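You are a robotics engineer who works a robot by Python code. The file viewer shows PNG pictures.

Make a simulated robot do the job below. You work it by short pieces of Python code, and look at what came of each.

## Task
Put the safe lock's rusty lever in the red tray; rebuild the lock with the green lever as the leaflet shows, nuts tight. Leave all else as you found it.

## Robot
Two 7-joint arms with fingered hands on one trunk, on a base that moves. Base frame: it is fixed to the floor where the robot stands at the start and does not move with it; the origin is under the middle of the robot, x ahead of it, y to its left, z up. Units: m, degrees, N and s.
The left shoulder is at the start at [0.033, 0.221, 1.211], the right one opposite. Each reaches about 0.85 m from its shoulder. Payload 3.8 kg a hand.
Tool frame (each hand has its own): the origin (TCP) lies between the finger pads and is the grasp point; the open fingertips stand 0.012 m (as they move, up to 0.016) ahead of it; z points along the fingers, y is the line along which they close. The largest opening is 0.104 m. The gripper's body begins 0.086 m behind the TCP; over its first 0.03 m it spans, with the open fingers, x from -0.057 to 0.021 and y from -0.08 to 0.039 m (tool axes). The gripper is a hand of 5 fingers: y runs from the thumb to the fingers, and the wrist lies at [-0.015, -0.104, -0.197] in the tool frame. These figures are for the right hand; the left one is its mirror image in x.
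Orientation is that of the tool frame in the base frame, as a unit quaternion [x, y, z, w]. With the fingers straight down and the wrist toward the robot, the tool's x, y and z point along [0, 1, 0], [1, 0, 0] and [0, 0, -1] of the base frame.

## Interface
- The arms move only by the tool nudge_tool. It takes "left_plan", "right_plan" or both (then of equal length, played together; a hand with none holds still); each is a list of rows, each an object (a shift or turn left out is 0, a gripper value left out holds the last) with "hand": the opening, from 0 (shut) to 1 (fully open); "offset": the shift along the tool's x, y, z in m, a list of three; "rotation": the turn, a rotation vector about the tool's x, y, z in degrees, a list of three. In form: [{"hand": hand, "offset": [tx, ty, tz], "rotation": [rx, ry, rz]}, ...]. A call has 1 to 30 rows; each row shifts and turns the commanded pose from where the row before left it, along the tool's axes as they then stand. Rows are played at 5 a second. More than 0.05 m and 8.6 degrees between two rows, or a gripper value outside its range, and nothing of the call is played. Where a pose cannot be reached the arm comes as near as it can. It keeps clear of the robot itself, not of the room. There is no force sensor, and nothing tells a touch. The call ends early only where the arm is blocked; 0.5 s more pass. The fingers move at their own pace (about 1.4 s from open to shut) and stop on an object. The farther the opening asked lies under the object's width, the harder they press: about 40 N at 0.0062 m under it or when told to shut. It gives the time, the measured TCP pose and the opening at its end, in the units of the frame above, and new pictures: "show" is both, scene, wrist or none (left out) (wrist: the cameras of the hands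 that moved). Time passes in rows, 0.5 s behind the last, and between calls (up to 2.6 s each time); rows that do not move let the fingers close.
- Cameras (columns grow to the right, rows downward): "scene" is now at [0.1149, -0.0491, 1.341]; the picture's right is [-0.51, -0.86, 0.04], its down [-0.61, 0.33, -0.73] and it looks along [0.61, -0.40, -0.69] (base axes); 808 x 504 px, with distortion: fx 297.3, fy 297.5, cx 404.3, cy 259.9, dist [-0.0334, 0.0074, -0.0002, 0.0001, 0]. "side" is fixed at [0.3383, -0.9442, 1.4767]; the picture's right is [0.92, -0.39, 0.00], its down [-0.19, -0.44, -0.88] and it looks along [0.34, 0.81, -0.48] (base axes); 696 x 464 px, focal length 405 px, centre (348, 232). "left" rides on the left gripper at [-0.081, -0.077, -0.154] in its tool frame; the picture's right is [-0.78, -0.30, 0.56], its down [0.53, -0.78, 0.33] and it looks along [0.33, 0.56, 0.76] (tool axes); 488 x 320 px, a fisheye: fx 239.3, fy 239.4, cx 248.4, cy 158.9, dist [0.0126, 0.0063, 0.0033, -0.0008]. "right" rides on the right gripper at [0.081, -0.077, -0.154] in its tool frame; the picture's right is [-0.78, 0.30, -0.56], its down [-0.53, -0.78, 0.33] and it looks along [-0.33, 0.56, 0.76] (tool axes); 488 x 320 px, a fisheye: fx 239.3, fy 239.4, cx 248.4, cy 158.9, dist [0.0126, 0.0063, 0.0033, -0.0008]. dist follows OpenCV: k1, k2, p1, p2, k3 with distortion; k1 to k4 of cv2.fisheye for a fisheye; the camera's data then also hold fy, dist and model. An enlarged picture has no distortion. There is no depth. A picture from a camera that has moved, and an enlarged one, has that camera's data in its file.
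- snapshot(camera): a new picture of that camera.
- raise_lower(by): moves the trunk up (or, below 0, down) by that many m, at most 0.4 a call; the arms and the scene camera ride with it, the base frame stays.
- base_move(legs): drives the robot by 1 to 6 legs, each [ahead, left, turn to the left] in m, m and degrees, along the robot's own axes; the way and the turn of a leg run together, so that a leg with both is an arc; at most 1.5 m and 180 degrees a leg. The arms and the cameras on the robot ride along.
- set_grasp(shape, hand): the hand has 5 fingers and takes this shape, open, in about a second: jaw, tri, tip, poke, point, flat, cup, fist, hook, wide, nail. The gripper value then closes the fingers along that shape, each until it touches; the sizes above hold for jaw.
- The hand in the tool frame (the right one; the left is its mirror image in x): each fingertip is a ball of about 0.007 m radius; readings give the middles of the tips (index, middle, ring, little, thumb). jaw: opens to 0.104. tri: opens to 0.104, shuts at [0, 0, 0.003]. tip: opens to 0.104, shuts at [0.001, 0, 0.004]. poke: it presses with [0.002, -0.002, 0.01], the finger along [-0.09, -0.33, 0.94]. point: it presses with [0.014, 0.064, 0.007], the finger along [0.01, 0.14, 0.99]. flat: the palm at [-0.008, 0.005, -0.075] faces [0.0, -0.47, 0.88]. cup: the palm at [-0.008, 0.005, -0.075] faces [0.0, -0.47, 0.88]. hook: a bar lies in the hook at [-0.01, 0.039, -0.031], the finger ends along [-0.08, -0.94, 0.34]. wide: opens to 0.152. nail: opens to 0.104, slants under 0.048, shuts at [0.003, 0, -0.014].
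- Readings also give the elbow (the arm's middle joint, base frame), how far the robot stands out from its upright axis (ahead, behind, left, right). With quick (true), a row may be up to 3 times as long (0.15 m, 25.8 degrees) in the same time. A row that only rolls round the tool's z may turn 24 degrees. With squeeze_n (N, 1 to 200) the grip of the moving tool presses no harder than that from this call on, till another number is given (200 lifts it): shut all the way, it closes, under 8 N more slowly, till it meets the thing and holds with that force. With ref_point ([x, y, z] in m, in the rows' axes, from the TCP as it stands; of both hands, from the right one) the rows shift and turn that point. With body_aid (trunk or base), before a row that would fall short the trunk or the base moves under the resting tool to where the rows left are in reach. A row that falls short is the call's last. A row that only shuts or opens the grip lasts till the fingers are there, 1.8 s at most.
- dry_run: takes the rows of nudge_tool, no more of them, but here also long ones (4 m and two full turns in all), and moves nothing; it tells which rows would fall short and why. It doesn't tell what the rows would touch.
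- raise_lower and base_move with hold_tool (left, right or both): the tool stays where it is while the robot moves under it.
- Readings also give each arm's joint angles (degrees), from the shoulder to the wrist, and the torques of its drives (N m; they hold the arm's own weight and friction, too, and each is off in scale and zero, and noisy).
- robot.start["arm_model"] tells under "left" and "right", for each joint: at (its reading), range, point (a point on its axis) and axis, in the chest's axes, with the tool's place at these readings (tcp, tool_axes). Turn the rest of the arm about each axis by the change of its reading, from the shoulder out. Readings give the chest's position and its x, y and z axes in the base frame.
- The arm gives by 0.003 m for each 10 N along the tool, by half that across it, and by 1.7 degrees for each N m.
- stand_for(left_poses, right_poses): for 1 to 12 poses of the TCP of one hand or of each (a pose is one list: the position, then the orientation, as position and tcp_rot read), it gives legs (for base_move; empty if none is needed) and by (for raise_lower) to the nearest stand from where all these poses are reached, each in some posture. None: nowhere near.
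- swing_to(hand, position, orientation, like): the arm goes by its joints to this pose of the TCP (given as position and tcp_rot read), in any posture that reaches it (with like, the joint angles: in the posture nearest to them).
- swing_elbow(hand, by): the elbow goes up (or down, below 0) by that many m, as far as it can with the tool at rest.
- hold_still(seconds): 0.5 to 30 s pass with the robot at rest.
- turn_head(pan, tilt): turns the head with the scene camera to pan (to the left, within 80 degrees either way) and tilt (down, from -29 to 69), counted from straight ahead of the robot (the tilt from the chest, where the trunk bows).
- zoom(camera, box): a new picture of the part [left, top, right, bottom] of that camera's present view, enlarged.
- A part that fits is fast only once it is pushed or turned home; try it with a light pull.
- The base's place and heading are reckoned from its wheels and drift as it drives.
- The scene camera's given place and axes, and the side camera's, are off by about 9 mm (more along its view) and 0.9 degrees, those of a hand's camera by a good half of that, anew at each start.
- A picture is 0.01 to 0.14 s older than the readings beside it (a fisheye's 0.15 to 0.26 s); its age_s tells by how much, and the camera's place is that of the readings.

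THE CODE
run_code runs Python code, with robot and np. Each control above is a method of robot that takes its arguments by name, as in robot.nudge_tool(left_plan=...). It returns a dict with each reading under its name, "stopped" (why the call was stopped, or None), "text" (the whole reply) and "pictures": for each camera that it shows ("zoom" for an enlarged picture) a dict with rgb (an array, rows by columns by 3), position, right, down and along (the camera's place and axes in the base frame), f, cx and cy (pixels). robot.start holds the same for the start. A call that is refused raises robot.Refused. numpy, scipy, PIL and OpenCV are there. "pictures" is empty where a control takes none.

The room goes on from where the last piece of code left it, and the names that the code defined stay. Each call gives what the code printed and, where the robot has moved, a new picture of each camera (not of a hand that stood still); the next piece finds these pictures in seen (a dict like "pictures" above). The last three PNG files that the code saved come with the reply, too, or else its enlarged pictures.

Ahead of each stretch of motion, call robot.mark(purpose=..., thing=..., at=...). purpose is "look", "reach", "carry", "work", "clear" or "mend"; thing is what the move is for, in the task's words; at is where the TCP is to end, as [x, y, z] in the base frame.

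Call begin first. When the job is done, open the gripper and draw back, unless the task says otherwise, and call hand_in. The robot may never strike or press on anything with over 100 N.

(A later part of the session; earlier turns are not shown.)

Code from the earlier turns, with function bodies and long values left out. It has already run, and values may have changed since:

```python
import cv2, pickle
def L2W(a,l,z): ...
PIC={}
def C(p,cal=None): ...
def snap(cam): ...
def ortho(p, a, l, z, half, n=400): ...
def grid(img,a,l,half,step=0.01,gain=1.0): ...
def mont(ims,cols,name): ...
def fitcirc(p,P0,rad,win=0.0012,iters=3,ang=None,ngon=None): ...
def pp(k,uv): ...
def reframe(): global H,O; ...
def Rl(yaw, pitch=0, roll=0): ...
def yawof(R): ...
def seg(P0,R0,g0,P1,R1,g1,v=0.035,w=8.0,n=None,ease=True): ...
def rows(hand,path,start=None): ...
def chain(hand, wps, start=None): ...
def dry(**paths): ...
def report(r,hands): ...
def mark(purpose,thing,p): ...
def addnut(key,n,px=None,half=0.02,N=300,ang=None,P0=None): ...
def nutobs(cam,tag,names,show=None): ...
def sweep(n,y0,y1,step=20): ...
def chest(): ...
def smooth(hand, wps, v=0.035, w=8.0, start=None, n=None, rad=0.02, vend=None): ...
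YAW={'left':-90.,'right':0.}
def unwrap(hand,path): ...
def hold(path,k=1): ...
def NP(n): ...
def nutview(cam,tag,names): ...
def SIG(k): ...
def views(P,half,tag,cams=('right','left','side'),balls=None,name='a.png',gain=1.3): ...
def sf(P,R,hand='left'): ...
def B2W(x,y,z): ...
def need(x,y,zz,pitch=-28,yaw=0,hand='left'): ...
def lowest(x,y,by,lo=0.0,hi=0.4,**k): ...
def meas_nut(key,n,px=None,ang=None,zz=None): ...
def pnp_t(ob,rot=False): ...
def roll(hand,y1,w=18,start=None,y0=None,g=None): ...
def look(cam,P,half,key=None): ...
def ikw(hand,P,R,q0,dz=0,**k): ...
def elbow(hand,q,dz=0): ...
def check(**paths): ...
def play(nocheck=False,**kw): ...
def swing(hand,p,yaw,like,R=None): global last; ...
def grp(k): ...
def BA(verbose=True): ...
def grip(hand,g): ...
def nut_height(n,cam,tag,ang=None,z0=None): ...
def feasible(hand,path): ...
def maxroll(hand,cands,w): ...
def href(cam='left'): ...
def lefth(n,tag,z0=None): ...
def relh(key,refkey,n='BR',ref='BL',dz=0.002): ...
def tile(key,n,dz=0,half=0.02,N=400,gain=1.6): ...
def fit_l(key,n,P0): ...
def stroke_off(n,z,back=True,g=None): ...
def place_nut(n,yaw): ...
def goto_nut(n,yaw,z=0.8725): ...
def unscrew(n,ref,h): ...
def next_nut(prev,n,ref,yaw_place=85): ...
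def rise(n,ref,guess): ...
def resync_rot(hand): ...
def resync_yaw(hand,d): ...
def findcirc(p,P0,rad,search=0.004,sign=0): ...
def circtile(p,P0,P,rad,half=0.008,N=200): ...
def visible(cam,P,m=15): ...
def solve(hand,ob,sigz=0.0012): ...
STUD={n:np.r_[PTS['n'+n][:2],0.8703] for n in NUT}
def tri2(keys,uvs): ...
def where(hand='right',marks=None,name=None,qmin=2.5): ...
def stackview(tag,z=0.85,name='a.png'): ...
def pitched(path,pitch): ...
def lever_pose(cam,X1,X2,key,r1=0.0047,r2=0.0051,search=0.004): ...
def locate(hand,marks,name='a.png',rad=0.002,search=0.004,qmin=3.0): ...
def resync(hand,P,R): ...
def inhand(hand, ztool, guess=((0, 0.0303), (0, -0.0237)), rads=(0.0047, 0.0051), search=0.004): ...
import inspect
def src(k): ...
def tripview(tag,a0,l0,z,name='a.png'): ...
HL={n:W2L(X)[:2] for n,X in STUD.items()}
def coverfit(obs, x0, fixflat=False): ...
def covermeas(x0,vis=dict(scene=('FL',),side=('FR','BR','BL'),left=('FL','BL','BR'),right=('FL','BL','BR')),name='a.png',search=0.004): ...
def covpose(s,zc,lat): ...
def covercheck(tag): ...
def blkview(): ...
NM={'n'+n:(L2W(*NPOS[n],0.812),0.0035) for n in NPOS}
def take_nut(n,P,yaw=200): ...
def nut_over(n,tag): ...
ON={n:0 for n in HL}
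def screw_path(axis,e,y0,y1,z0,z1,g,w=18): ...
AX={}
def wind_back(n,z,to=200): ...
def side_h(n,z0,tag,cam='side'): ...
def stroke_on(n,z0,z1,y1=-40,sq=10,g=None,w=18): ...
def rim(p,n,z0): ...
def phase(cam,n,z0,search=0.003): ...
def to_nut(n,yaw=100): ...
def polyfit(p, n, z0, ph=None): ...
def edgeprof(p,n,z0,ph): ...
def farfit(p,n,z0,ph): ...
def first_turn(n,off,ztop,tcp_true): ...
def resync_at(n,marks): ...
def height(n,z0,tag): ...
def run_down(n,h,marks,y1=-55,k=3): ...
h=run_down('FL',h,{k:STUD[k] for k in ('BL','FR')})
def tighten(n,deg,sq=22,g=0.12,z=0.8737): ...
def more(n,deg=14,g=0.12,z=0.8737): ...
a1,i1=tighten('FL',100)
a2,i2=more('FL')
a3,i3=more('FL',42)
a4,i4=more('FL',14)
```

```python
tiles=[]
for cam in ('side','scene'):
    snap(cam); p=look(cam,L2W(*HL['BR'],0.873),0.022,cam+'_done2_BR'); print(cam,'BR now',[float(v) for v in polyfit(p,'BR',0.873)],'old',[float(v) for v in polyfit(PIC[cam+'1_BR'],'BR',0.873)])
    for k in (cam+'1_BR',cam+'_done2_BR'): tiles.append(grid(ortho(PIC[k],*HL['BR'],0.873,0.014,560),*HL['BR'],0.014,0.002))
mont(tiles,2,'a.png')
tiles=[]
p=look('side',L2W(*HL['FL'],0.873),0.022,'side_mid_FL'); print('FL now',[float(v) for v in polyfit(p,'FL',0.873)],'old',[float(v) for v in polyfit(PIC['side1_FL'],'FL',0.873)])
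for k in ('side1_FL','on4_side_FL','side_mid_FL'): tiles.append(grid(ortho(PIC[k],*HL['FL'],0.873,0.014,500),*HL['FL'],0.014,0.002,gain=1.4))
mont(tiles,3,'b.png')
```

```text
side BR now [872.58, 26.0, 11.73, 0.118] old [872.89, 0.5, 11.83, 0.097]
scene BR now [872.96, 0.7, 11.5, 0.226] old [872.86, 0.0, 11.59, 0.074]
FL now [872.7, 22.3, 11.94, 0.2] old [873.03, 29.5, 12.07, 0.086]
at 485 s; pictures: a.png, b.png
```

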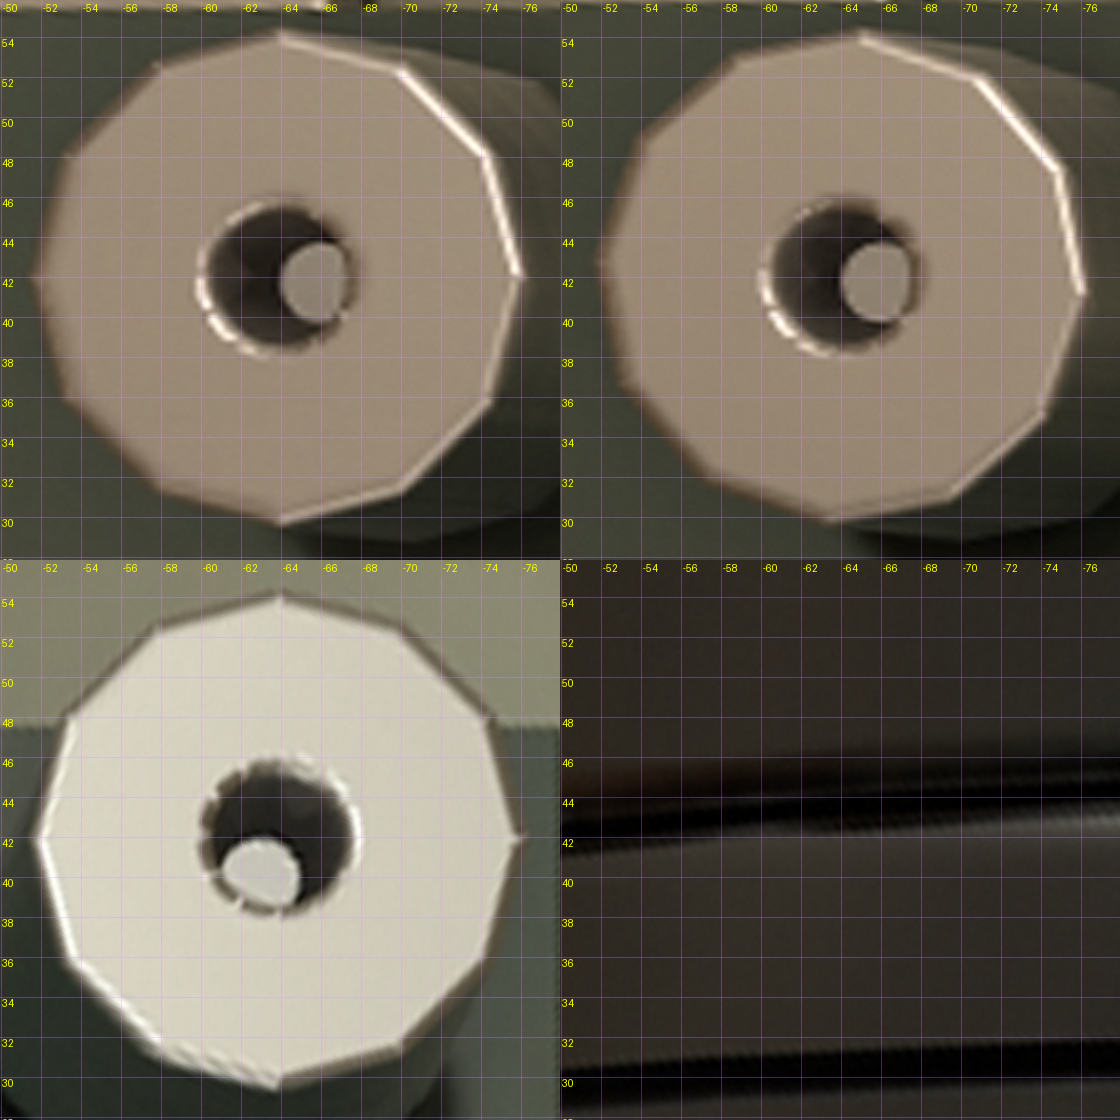

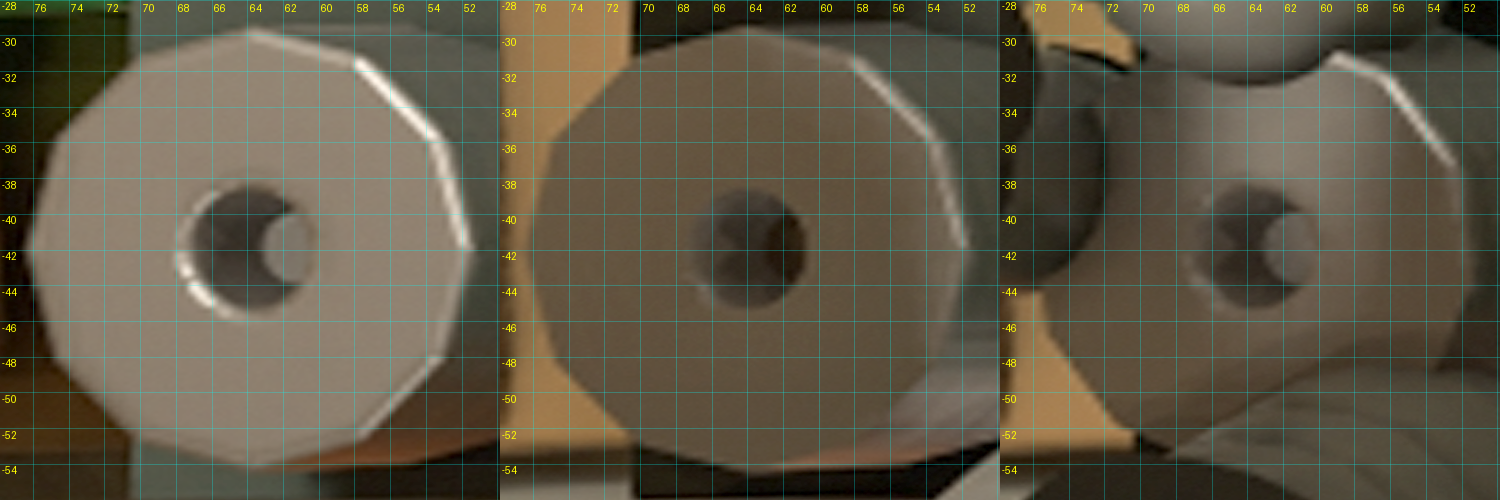

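```python
a5,i5=more('FL',20); s5,_=phase('side','FL',0.8727); h,im=height('FL',0.8727,'m5')
a6,i6=more('FL',20); s6,j6=phase('side','FL',0.8727); h,im2=height('FL',0.8727,'m6')
mont([i4,i5,i6,j6],4,'a.png')
```

```text
[[0.0089, 0.0106, 0.003], [-0.0093, 0.016, 0.0045], [-0.025, -0.0037, -0.0664], [-0.0369, -0.0047, -0.0712], [0.0006, -0.0142, 0.0041]] [8.51, 3.47, 6.44, -0.38, -1.37, -1.63, 0.05]
right FL corner phase 22.0
side FL corner phase 24.0
FL rim (np.float64(872.85), np.float64(872.74), np.float64(11.97), np.float64(0.28)) poly [872.89, 23.9, 12.1, 0.196]
[[0.0082, 0.0117, 0.0034], [-0.0082, 0.0156, 0.0045], [-0.025, -0.0037, -0.0664], [-0.0369, -0.0047, -0.0712], [-0.0001, -0.0158, 0.0031]] [7.36, 1.16, 5.36, 0.82, -0.41, -0.85, 0.14]
right FL corner phase 18.0
side FL corner phase 14.0
FL rim (np.float64(870.6), np.float64(871.19), np.float64(11.91), np.float64(0.48)) poly [871.92, 18.1, 11.36, 0.194]
at 488 s; pictures: scene, right, side, a.png
```

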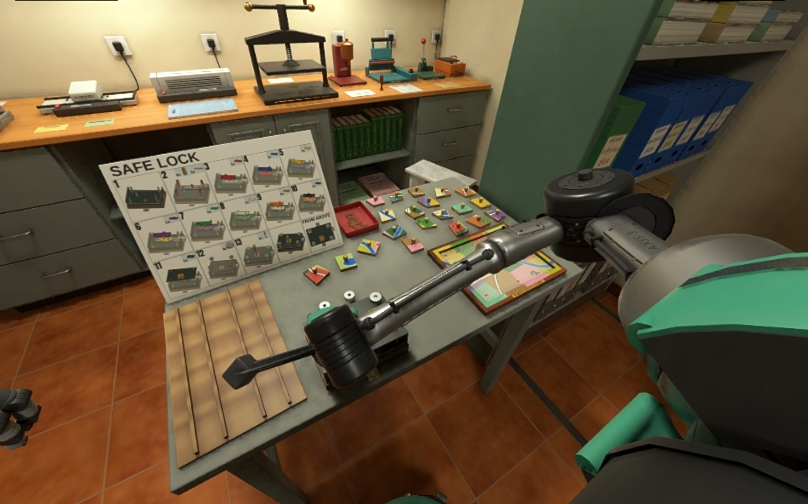

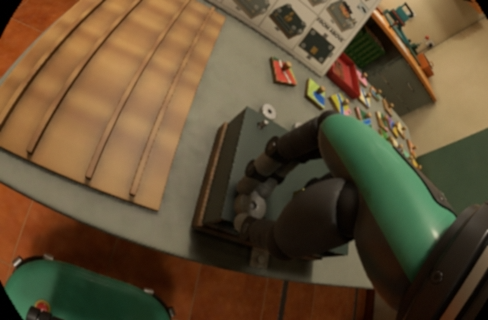

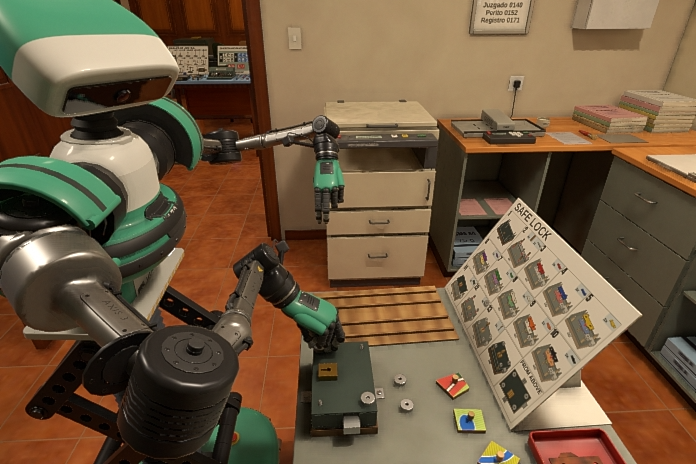

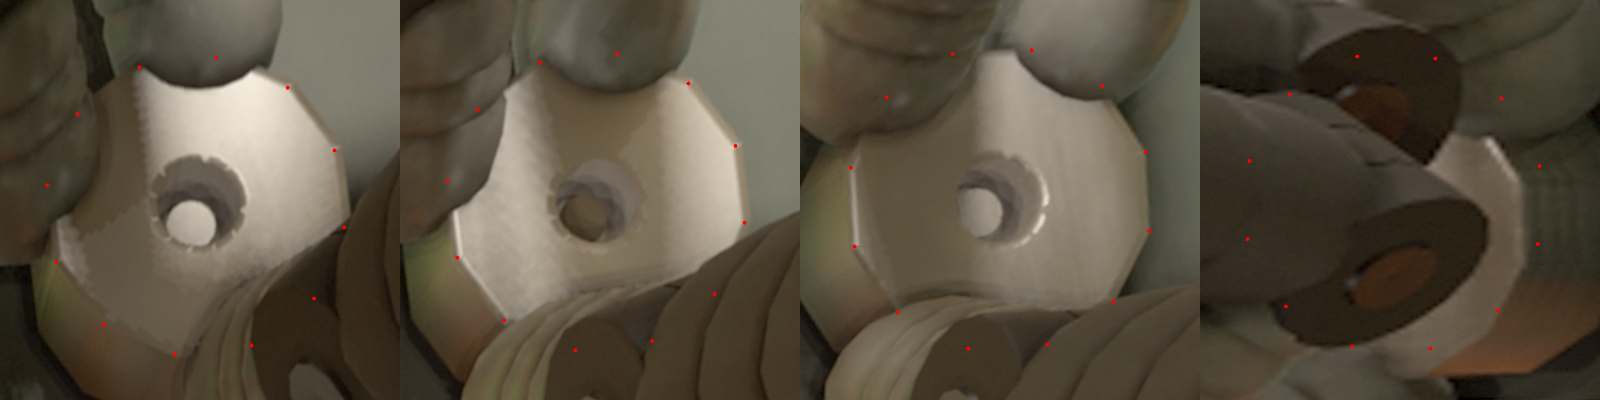

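```python
to_nut('FR')
P,R,T,x=where(marks={'nFR':NM['nFR'],'FR':STUD['FR'],'BL':STUD['BL'],'FL':STUD['FL'],'BR':STUD['BR']},name='a.png',qmin=3.0)
for cam in ('side','scene'):
    snap(cam)
    for n in ('FL','BR'):
        p=look(cam,L2W(*HL[n],0.873),0.022,cam+'_done3_'+n); print(cam,n,'now',[float(v) for v in polyfit(p,n,0.873)],'old',[float(v) for v in polyfit(PIC[cam+'1_'+n],n,0.873)])
mont([rim(PIC[k],k[-2:],0.873)[4] for k in ('side_done3_FL','side_done3_BR','scene_done3_FL','scene_done3_BR')],4,'b.png')
```

```text
right t 493.2 at [123.9 -36.4 826.1] yaw 99.9 err mm [ 3.2 -1.7  0.1] deg [ 0.14  0.28 -0.07] w 0.0372 q [77.4, 34.2, -93.9, 52.7, 126.3, -69.1, -94.1]
nFR [ 2.5 -2.3] 2.6; FR [ 2.9 -2.4] 4.1; BL [ 3.  -3.6] 3.0; BR [ 2.9 -2.5] 5.3; 
data off by [-2.8  2.4  0.3] true [121.1 -34.  826.4] true-cmd [0.4 0.7 0.4] res [-0.02  0.35  0.15 -0.43 -0.09 -0.11]
tips [[107.8, -11.2, 823.3], [125.4, -6.3, 822.9], [126.3, -60.3, 823.9]]
side FL now [872.77, 19.4, 11.93, 0.117] old [873.03, 29.5, 12.07, 0.086]
side BR now [872.78, 25.7, 11.75, 0.107] old [872.89, 0.5, 11.83, 0.097]
scene FL now [873.08, 18.9, 11.49, 0.028] old [873.05, 30.0, 11.52, 0.056]
scene BR now [872.99, 26.1, 11.59, 0.078] old [872.86, 0.0, 11.59, 0.074]
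at 493 s; pictures: scene, right, side, a.png, b.png
```

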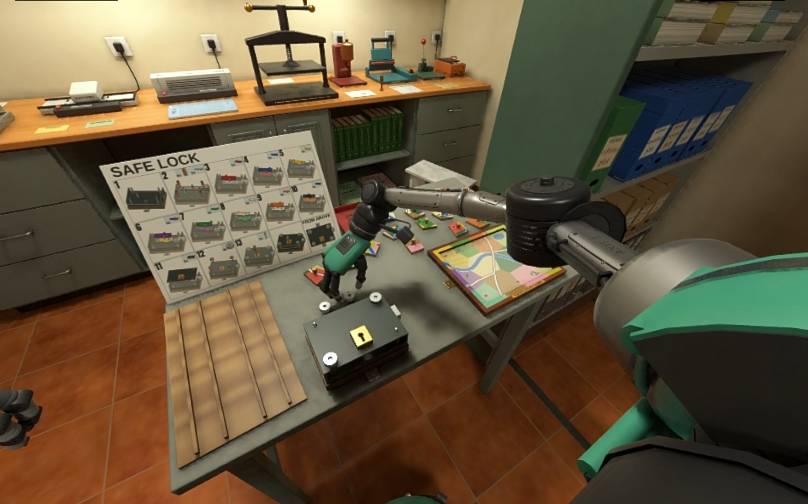

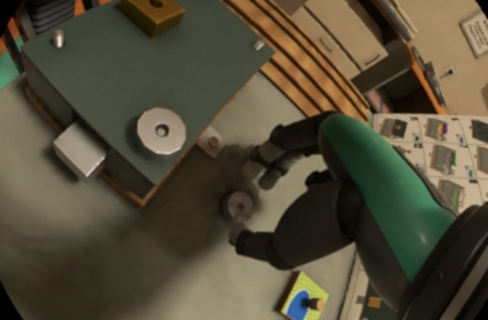

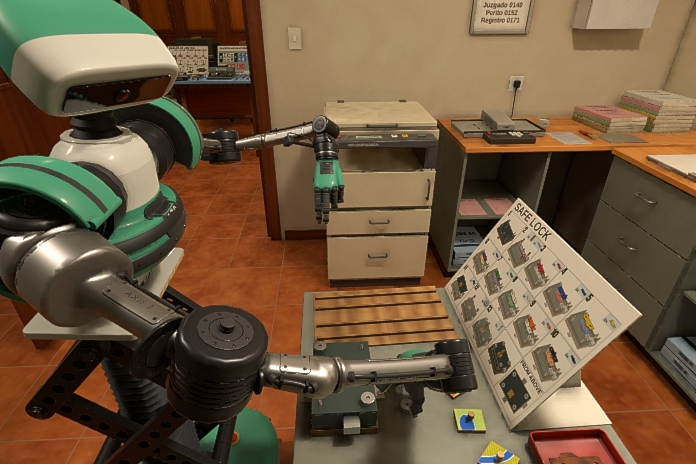

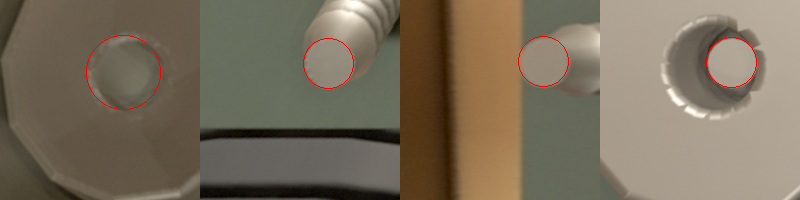

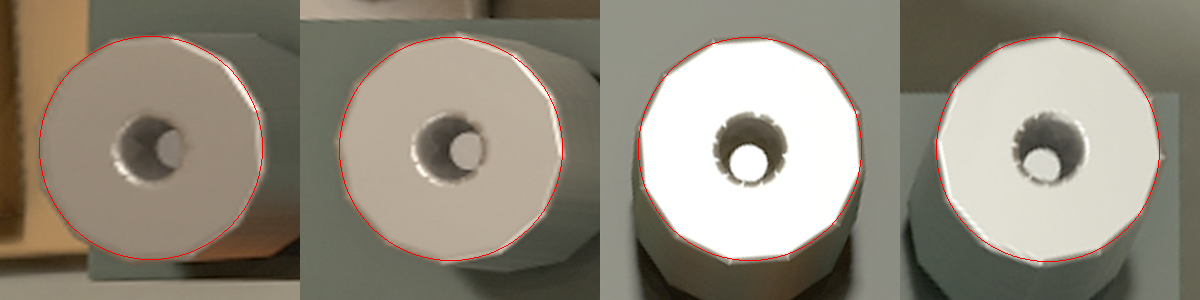

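```python
def relnut(p,n,z0=0.873):
    # shift of the nut's top and of the stud tip in the picture, in the plane z0, by phase correlation with nothing assumed
    c=C(p); X=L2W(*HL[n],z0)
    view=(X-c['position']); vh=view[:2]/np.linalg.norm(view[:2]); base=np.degrees(np.arctan2(vh[1],vh[0]))
    Pt,rr,e=fitcirc(p,STUD[n],0.002,win=0.0005,ang=base+np.arange(-80,81,4.))
    d=Pt-c['position']; T=c['position']+d*(z0-c['position'][2])/d[2]
    # far arc of the stud tip with radius fixed
    f=polyfit(p,n,z0); hz=f[0]/1000; Xn=L2W(*HL[n],hz); dn=Xn-c['position']; N=c['position']+dn*(z0-c['position'][2])/dn[2]
    k=np.linalg.norm(view[:2])/-view[2]
    far=(T[:2]-N[:2])@vh+(rr-0.002)
    return round(-far/k*1000,2),round(rr*1000,2),float(f[0])
for n in ('FL','BR'):
    for cam in ('scene','side'):
        print(n,cam,'old',relnut(PIC[f'{cam}1_{n}'],n),'now',relnut(PIC[f'{cam}_done3_{n}'],n))
tiles=[]
for n in ('FL','BR'):
    for k in (f'scene1_{n}',f'scene_done3_{n}',f'side1_{n}',f'side_done3_{n}'): tiles.append(grid(ortho(PIC[k],*HL[n],0.873,0.005,350),*HL[n],0.005,0.001))
mont(tiles,4,'a.png')
```

```text
FL scene old (np.float64(2.64), np.float64(2.02), 873.05) now (np.float64(2.61), np.float64(1.98), 873.08)
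FL side old (np.float64(2.74), np.float64(1.98), 873.03) now (np.float64(2.53), np.float64(2.02), 872.77)
BR scene old (np.float64(2.44), np.float64(1.96), 872.86) now (np.float64(2.53), np.float64(1.96), 872.99)
BR side old (np.float64(2.49), np.float64(1.95), 872.89) now (np.float64(2.41), np.float64(1.99), 872.78)
at 493 s; pictures: a.png
```

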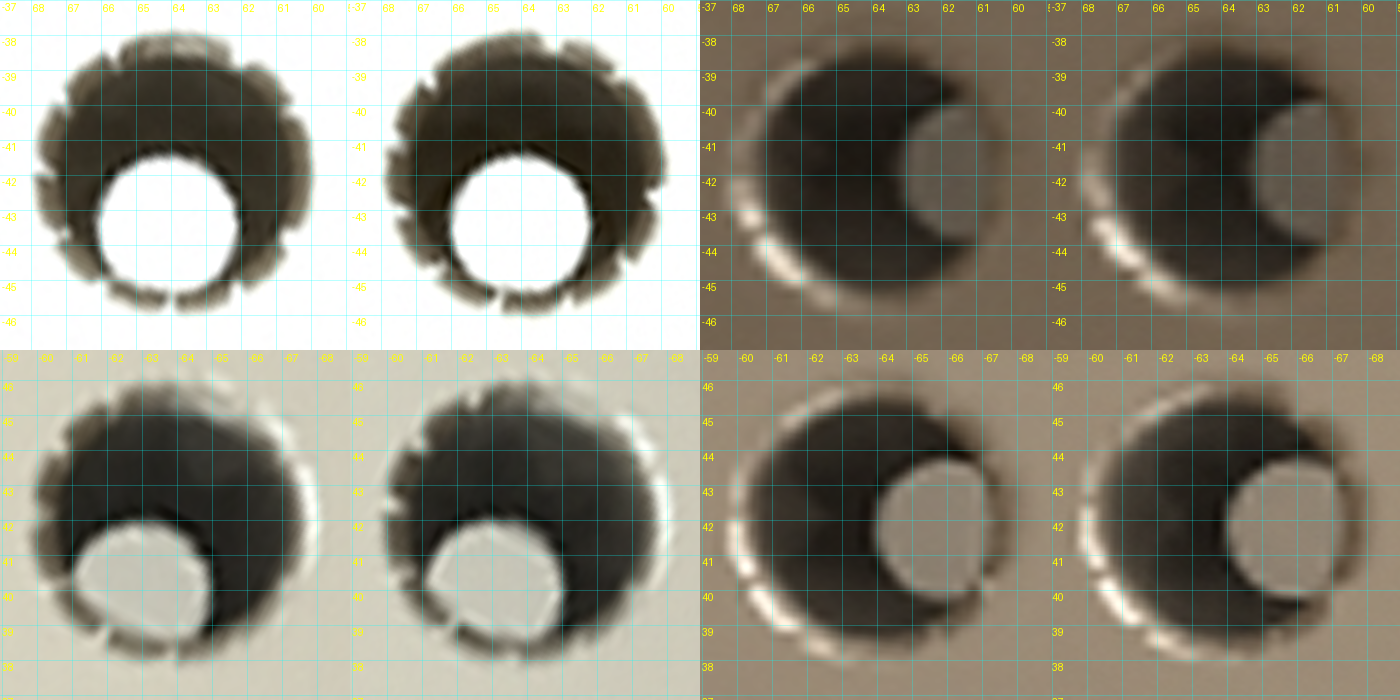

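```python
take_nut('FR',P)
P,R=nut_over('FR','nb3')
```

```text
0.0214 [[0.0082, 0.0168, 0.0027], [-0.0093, 0.0174, 0.0043], [-0.0254, -0.0067, -0.0599], [-0.0365, -0.0083, -0.0655], [-0.0004, -0.0156, 0.0022]]
right t 499.2 at [-40.4 -66.2 888.4] yaw -159.7 err mm [ 1.5 -2.3  0.9] deg [0.08 0.16 0.28] w 0.0198 q [89.9, 42.7, -104.3, 94.9, 104.9, -104.3, -147.1]
[[0.0091, 0.0176, 0.004], [-0.0108, 0.0172, 0.0029], [-0.0252, -0.005, -0.0664], [-0.0368, -0.0047, -0.0708], [-0.0004, -0.0156, 0.0022]]
FL [-2.2  3.9] 2.5; BR [ 0.5 -0.3] 4.6; 
data off by [-0.4  0.3  0.1] true [-40.8 -65.9 888.6] true-cmd [ 1.1 -2.   1.1] res [ 0.01 -0.  ]
tips [[-54.2, -80.6, 884.6], [-60.7, -61.8, 885.7], [-26.3, -60.2, 886.3]]
right nut - stud [-1.5 -1.5 17.5] 3.0
scene nut - stud [-1.4 -5.2 17.5] 1.6
side nut - stud [-1.4 -2.1 17.5] 2.8
left nut - stud [-0.3 -1.9 17.5] 2.3
at 499 s; pictures: scene, right, side, a.png, b.png, c.png
```

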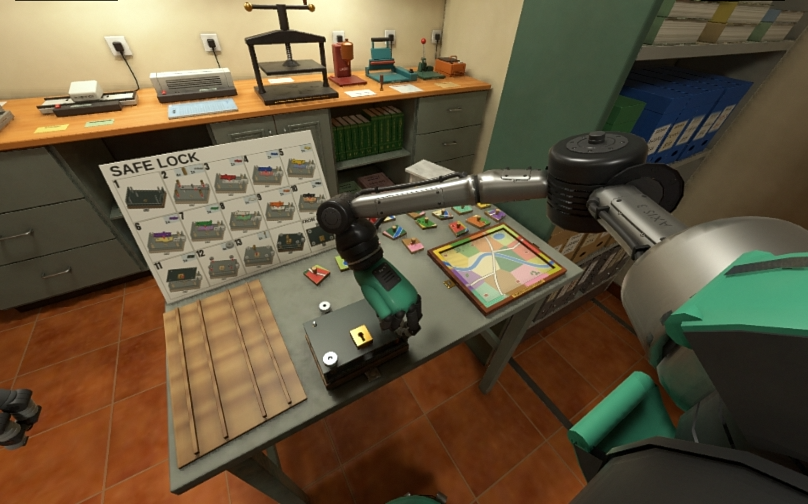

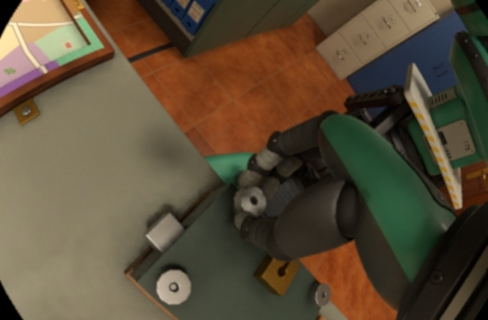

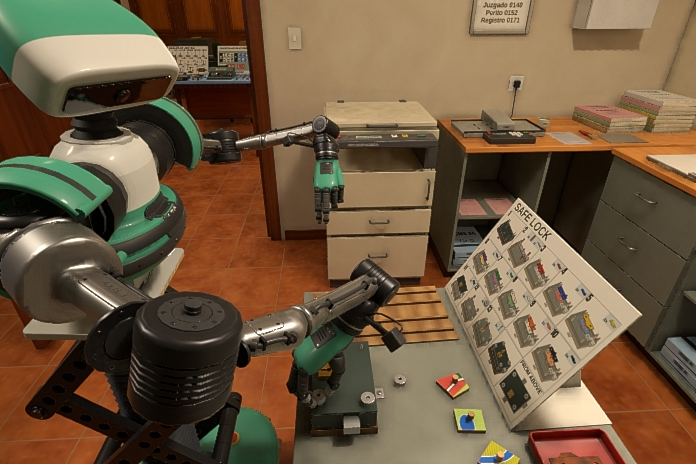

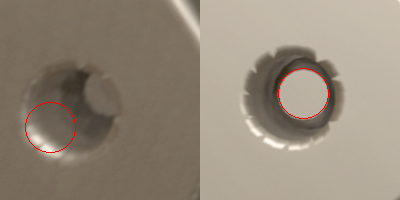

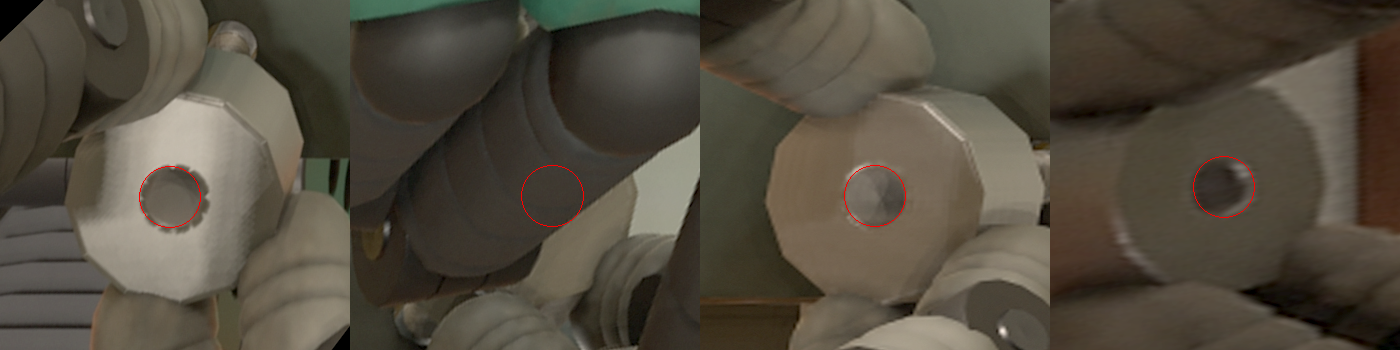

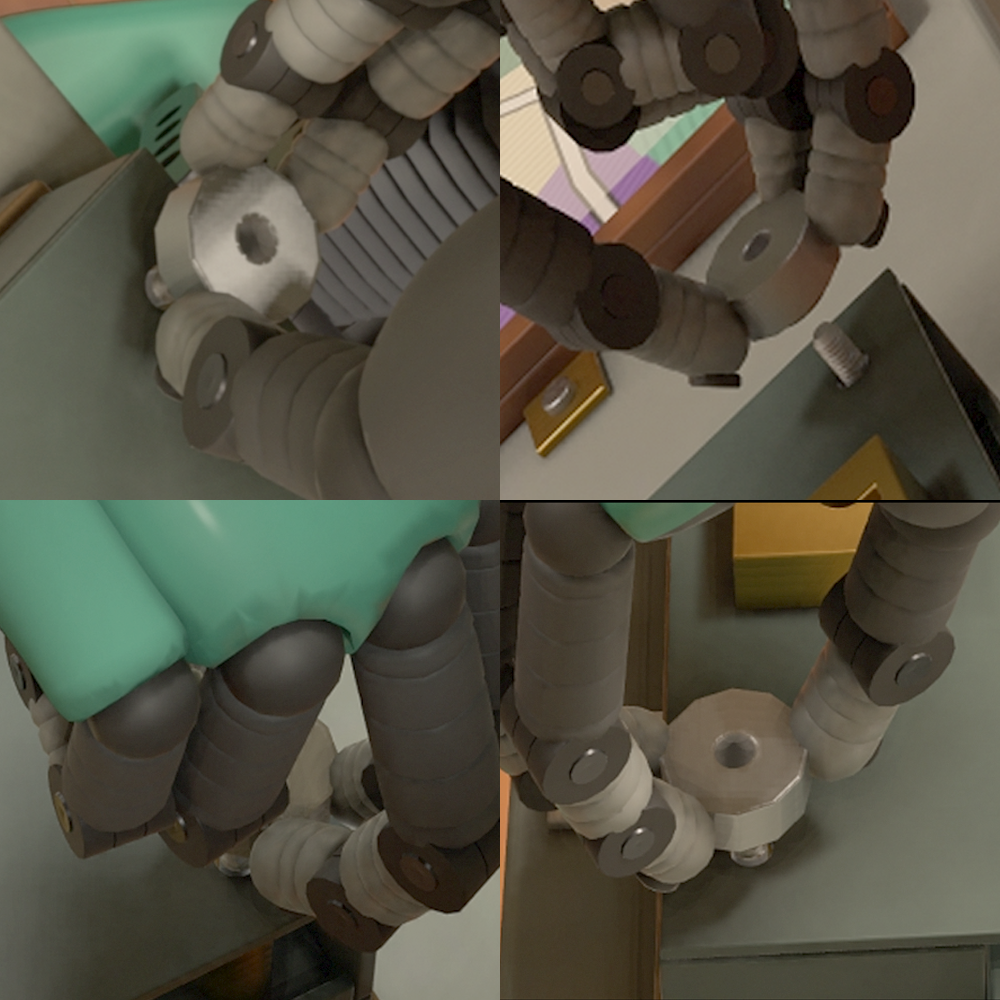

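```python
exec(inspect.getsource(first_turn).replace('(-65,-55,-45,-35,-25)','(-58,-48,-38,-28)'))
z=first_turn('FR',np.array([-0.0014,-0.002]),0.8878,P)
wind_back('FR',z-0.0005)
resync_at('FR',{k:STUD[k] for k in ('BR',)})
h,im=height('FR',0.8753,'on1'); mont([im],1,'a.png')
```

```text
set [[0.0096, 0.0158, 0.0034], [-0.0108, 0.0172, 0.0029], [-0.0252, -0.005, -0.0664], [-0.0368, -0.0047, -0.0708], [-0.0004, -0.0156, 0.0022]] [8.88, -0.88, 6.06, 0.16, 0.54, -0.53, 0.14]
right t 504.0 at [-42.9 -62.  875.2] yaw -57.8 err mm [-0.6 -0.5 -0.5] deg [ 0.17 -0.04  0.22] w 0.0214 q [72.7, 53.5, -94.7, 128.4, 39.5, -107.3, 133.5]
[[0.009, 0.0174, 0.0033], [-0.0088, 0.0179, 0.0037], [-0.0252, -0.005, -0.0664], [-0.0368, -0.0047, -0.0708], [0.0011, -0.0133, 0.0027]] [6.59, -0.23, 5.33, 1.79, -0.35, 0.13, 0.06]
BR [0.8 0.1] 4.8; 
data off by [-0.7 -0.1  0. ] true [-43.3 -63.6 872.7] true-cmd [-1.4  0.3 -2.4] res [ 0.   -0.01]
tips [[-62.3, -80.0, 869.4], [-68.9, -63.7, 869.3], [-20.5, -55.4, 869.6]]
FR rim (np.float64(875.36), np.float64(875.5), np.float64(12.13), np.float64(0.16)) poly [875.43, 16.0, 12.08, 0.101]
at 509 s; pictures: scene, right, side, a.png
```

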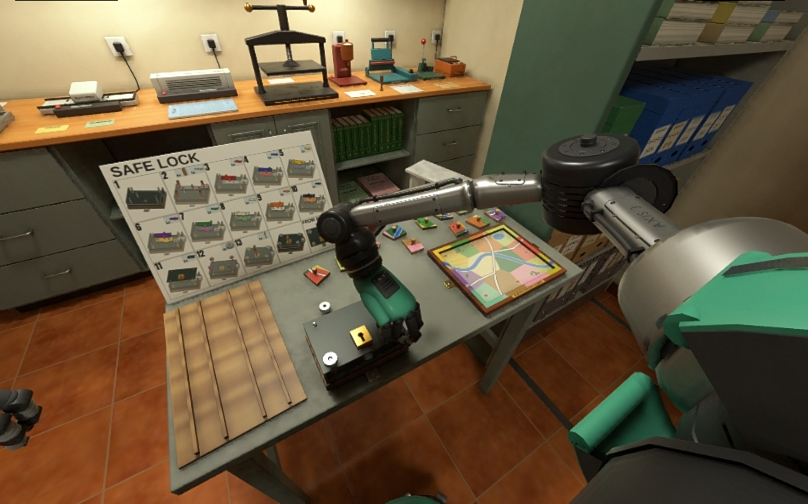

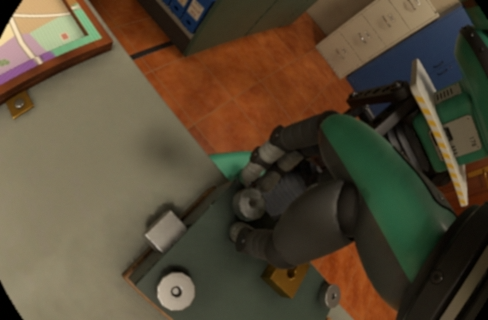

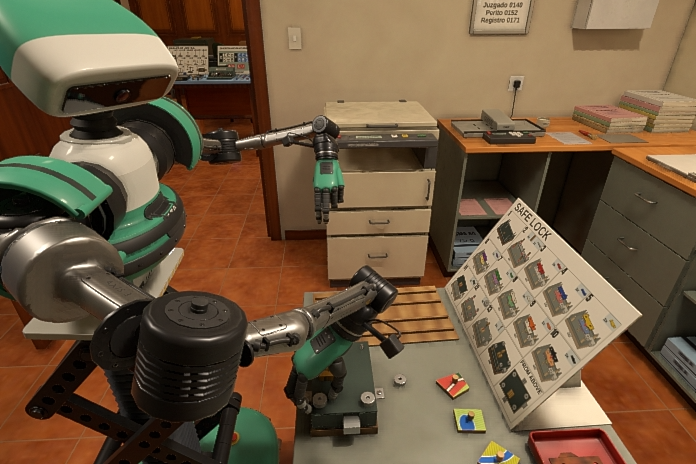

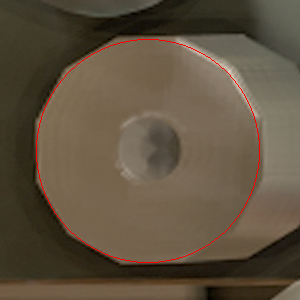

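```python
MK={'BR':STUD['BR'],'nFL':(L2W(*HL['FL'],0.873),0.0036)}
h=run_down('FR',h,MK,y1=-58)
```

```text
FR turned 516 w 0.019 [[0.009, 0.0141, 0.0039], [-0.0091, 0.0134, 0.0032]] [-0.0011, -0.0169, 0.0021] [8.19, 0.11, 7.29, 0.41, -1.54, 0.07, 0.35] yaw 0.38
   q [74.1, 54.1, -95.9, 128.6, 39.8, -106.2, 133.6]
BR [0.6 2.3] 5.9; nFL [-3.6 -1.4] 3.0; 
data off by [-0.6 -2.2 -0.4] true [-41.7 -66.3 877.7] true-cmd [ 0.2 -2.4  2.4] res [-0.01 -0.01]
tips [[-60.1, -82.0, 874.1], [-67.8, -66.3, 874.9], [-18.5, -57.4, 874.7]]
FR rim (np.float64(874.75), np.float64(874.84), np.float64(12.11), np.float64(0.2)) poly [874.77, 9.3, 12.06, 0.117]
FR turned 774 w 0.0201 [[0.0075, 0.0169, 0.0025], [-0.0095, 0.0156, 0.004]] [0.001, -0.015, 0.002] [8.15, -1.02, 7.27, 1.25, -1.35, 0.68, 0.28] yaw 0.04
   q [74.9, 53.3, -96.9, 128.0, 40.9, -106.5, 134.4]
BR [ 2.1 -0.7] 5.1; nFL [ 1.3 -3.6] 2.9; 
data off by [-2.1  0.6  0.3] true [-43.2 -62.8 873.1] true-cmd [-1.3  1.1 -1.5] res [ 0.01 -0.  ]
tips [[-62.2, -79.0, 869.7], [-68.8, -61.9, 869.6], [-20.7, -54.0, 870.0]]
FR rim (np.float64(874.02), np.float64(874.1), np.float64(12.16), np.float64(0.17)) poly [874.09, 7.5, 12.08, 0.124]
FR turned 1032 w 0.0176 [[0.0083, 0.0155, 0.0038], [-0.0102, 0.0144, 0.0032]] [-0.0011, -0.0161, 0.0036] [8.44, -0.44, 7.11, 0.62, -1.42, 0.37, 0.28] yaw -0.07
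   q [76.7, 53.5, -98.6, 128.0, 41.9, -105.4, 134.8]
BR [ 2.  -0.4] 5.0; nFL [ 0.7 -4. ] 2.6; 
data off by [-1.9  0.4  0.2] true [-41.6 -63.7 875.9] true-cmd [0.3 0.3 1.9] res [ 0.01 -0.01]
tips [[-60.6, -78.6, 871.9], [-67.7, -64.5, 871.4], [-17.5, -54.7, 872.9]]
FR rim (np.float64(873.34), np.float64(873.4), np.float64(12.15), np.float64(0.16)) poly [873.37, 24.1, 12.09, 0.103]
at 536 s; pictures: scene, side, a.png
```

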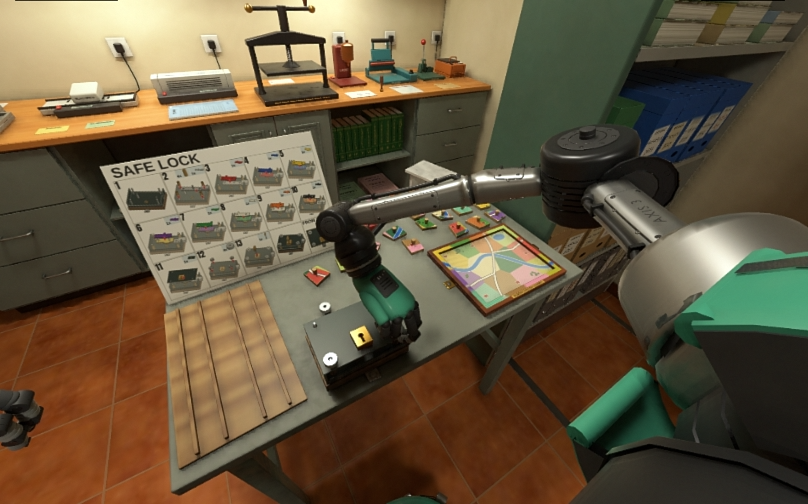

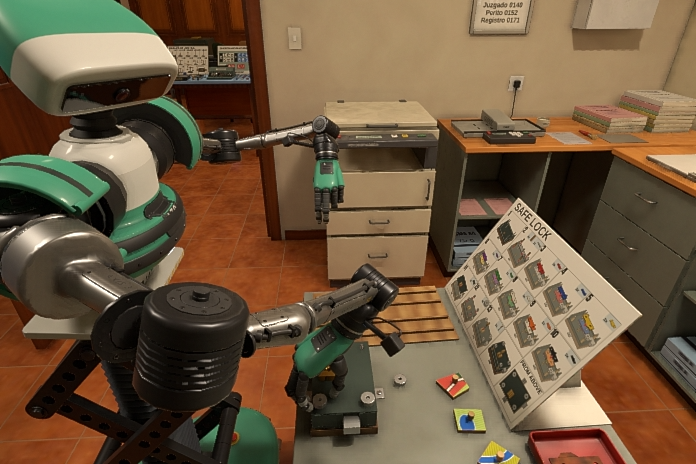

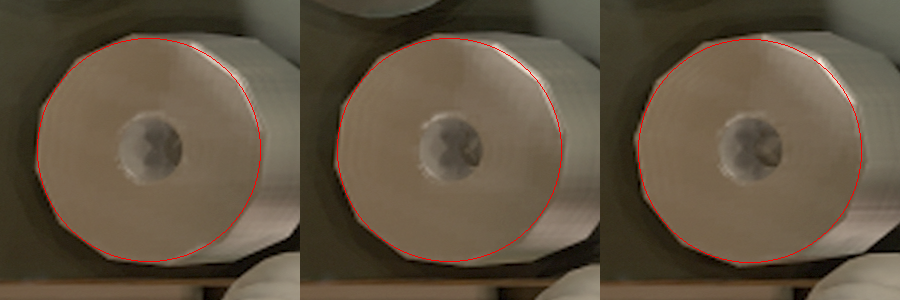

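```python
a1,i1=tighten('FR',205); a2,i2=more('FR',18)
mont([i1,i2],2,'a.png')
```

```text
FR turned 1237 w 0.0168 [[0.0083, 0.0128, 0.0029], [-0.0083, 0.0162, 0.0028]] [-0.0062, -0.016, 0.0016] [6.67, 0.78, 6.96, 0.45, -1.57, -0.03, 0.3] yaw 0.54
right FR corner phase 4.0
[[0.0082, 0.0149, 0.0031], [-0.0085, 0.0148, 0.0023], [-0.0239, -0.0049, -0.0653], [-0.0376, -0.0049, -0.0717], [-0.0016, -0.015, 0.0021]] [6.94, 0.45, 6.89, 1.03, -1.4, 0.38, 0.35]
right FR corner phase 21.0
at 542 s; pictures: scene, right, side, a.png
```

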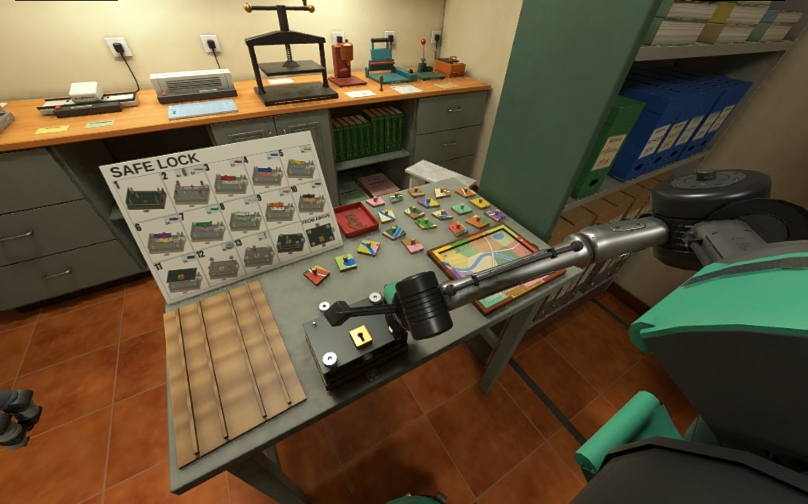

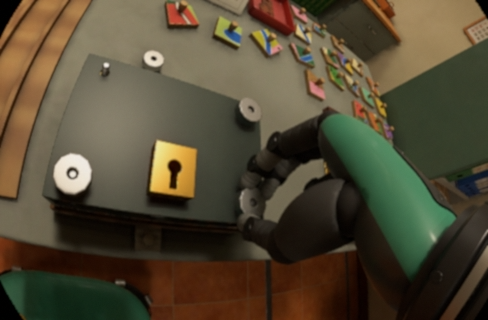

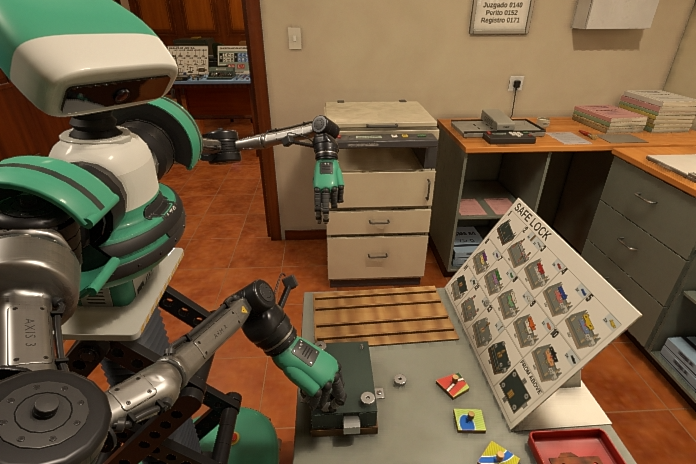

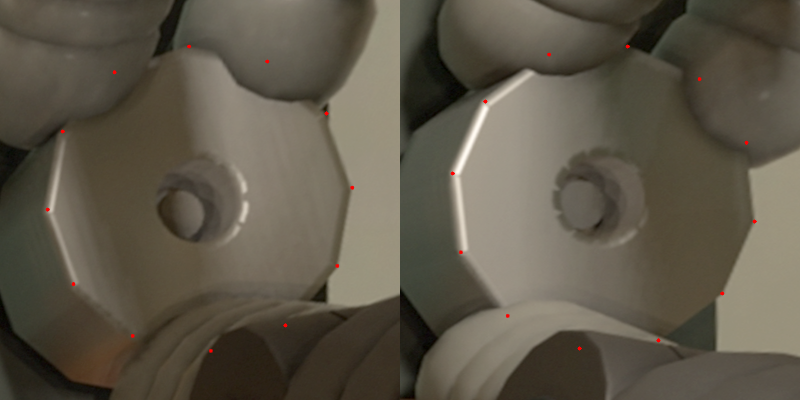

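```python
a3,i3=more('FR',18); a4,i4=more('FR',18)
mont([i2,i3,i4],3,'a.png')
```

```text
[[0.0081, 0.0099, 0.0032], [-0.009, 0.0114, 0.003], [-0.0239, -0.0049, -0.0653], [-0.0376, -0.0049, -0.0717], [0.0119, 0.0041, -0.0033]] [4.95, -0.28, 3.63, 3.18, 1.59, -0.72, -0.02]
right FR corner phase 25.0
[[0.0075, 0.0123, 0.0021], [-0.0082, 0.0152, 0.0048], [-0.0244, -0.0066, -0.0583], [-0.0361, -0.0082, -0.0631], [0.0101, -0.0005, -0.002]] [2.31, -0.15, 1.35, 3.4, 2.96, -0.87, -0.3]
right FR corner phase 18.0
at 544 s; pictures: scene, right, side, a.png
```

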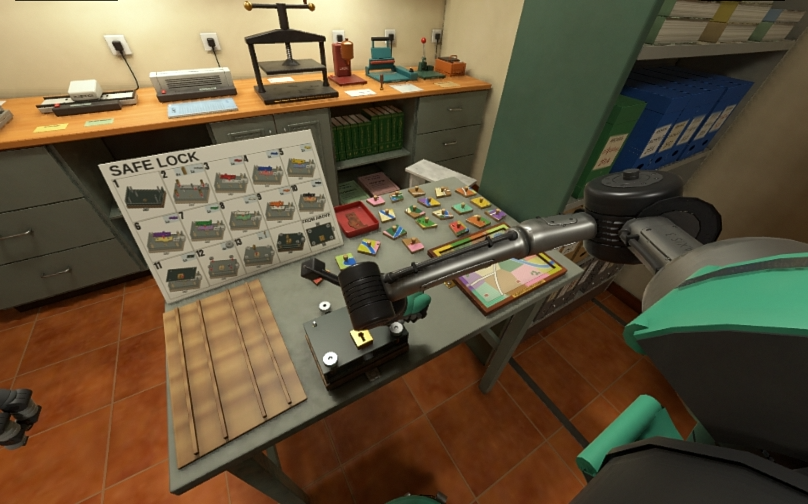

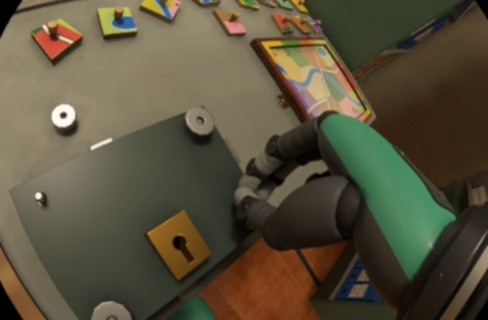

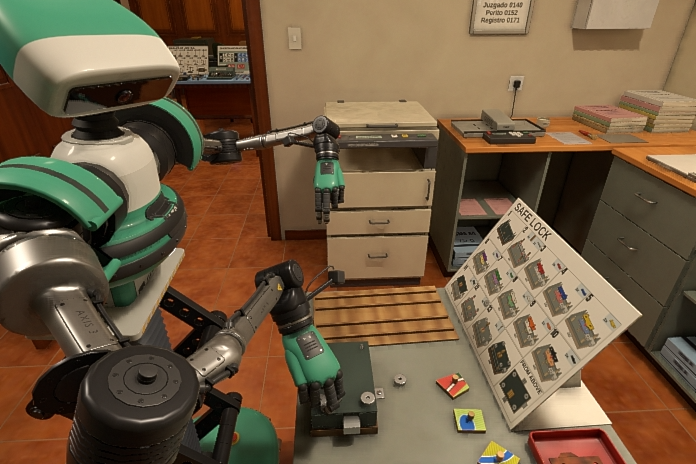

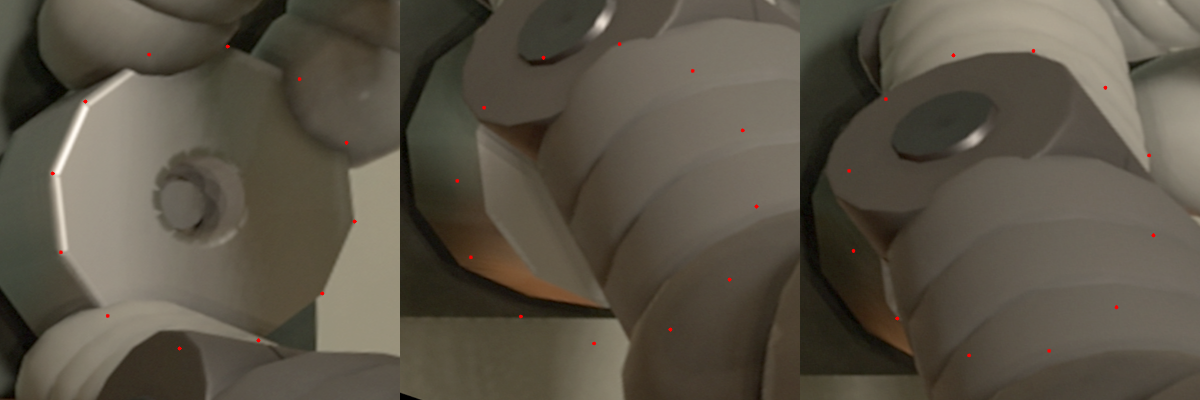

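```python
mark("mend","third nut, thumb slid off",(*HL['FR'],0.874))
wind_back('FR',0.8737,to=150)
a5,i5=phase('right','FR',0.873,0.004)
KH=(L2W(-0.0258,-0.0004,0.875),0.0052)
P,R,T,x=where(marks={'BR':STUD['BR'],'BL':STUD['BL'],'KH':KH,'nFR':(L2W(*HL['FR'],0.873),0.0037),'FR':STUD['FR']},name='b.png',qmin=2.5)
h,im=height('FR',0.873,'m1')
mont([i5,cv2.resize(im,(400,400))],2,'a.png')
```

```text
right FR corner phase 23.0
BL [ 0.6 -3.1] 3.9; KH [-3.1 -1.4] 1.1; nFR [ 0.8 -2.4] 1.9; FR [ 0.9 -1.7] 2.3; 
data off by [-1.   1.3  1.2] true [-40.8 -61.9 875.1] true-cmd [1.1 2.  1.4] res [ 0.01 -0.01]
tips [[-65.6, -57.3, 870.9], [-58.1, -42.6, 871.4], [-19.2, -74.7, 872.3]]
FR rim (np.float64(873.0), np.float64(873.04), np.float64(12.15), np.float64(0.13)) poly [873.06, 22.7, 12.06, 0.117]
at 548 s; pictures: scene, right, side, b.png, a.png
```

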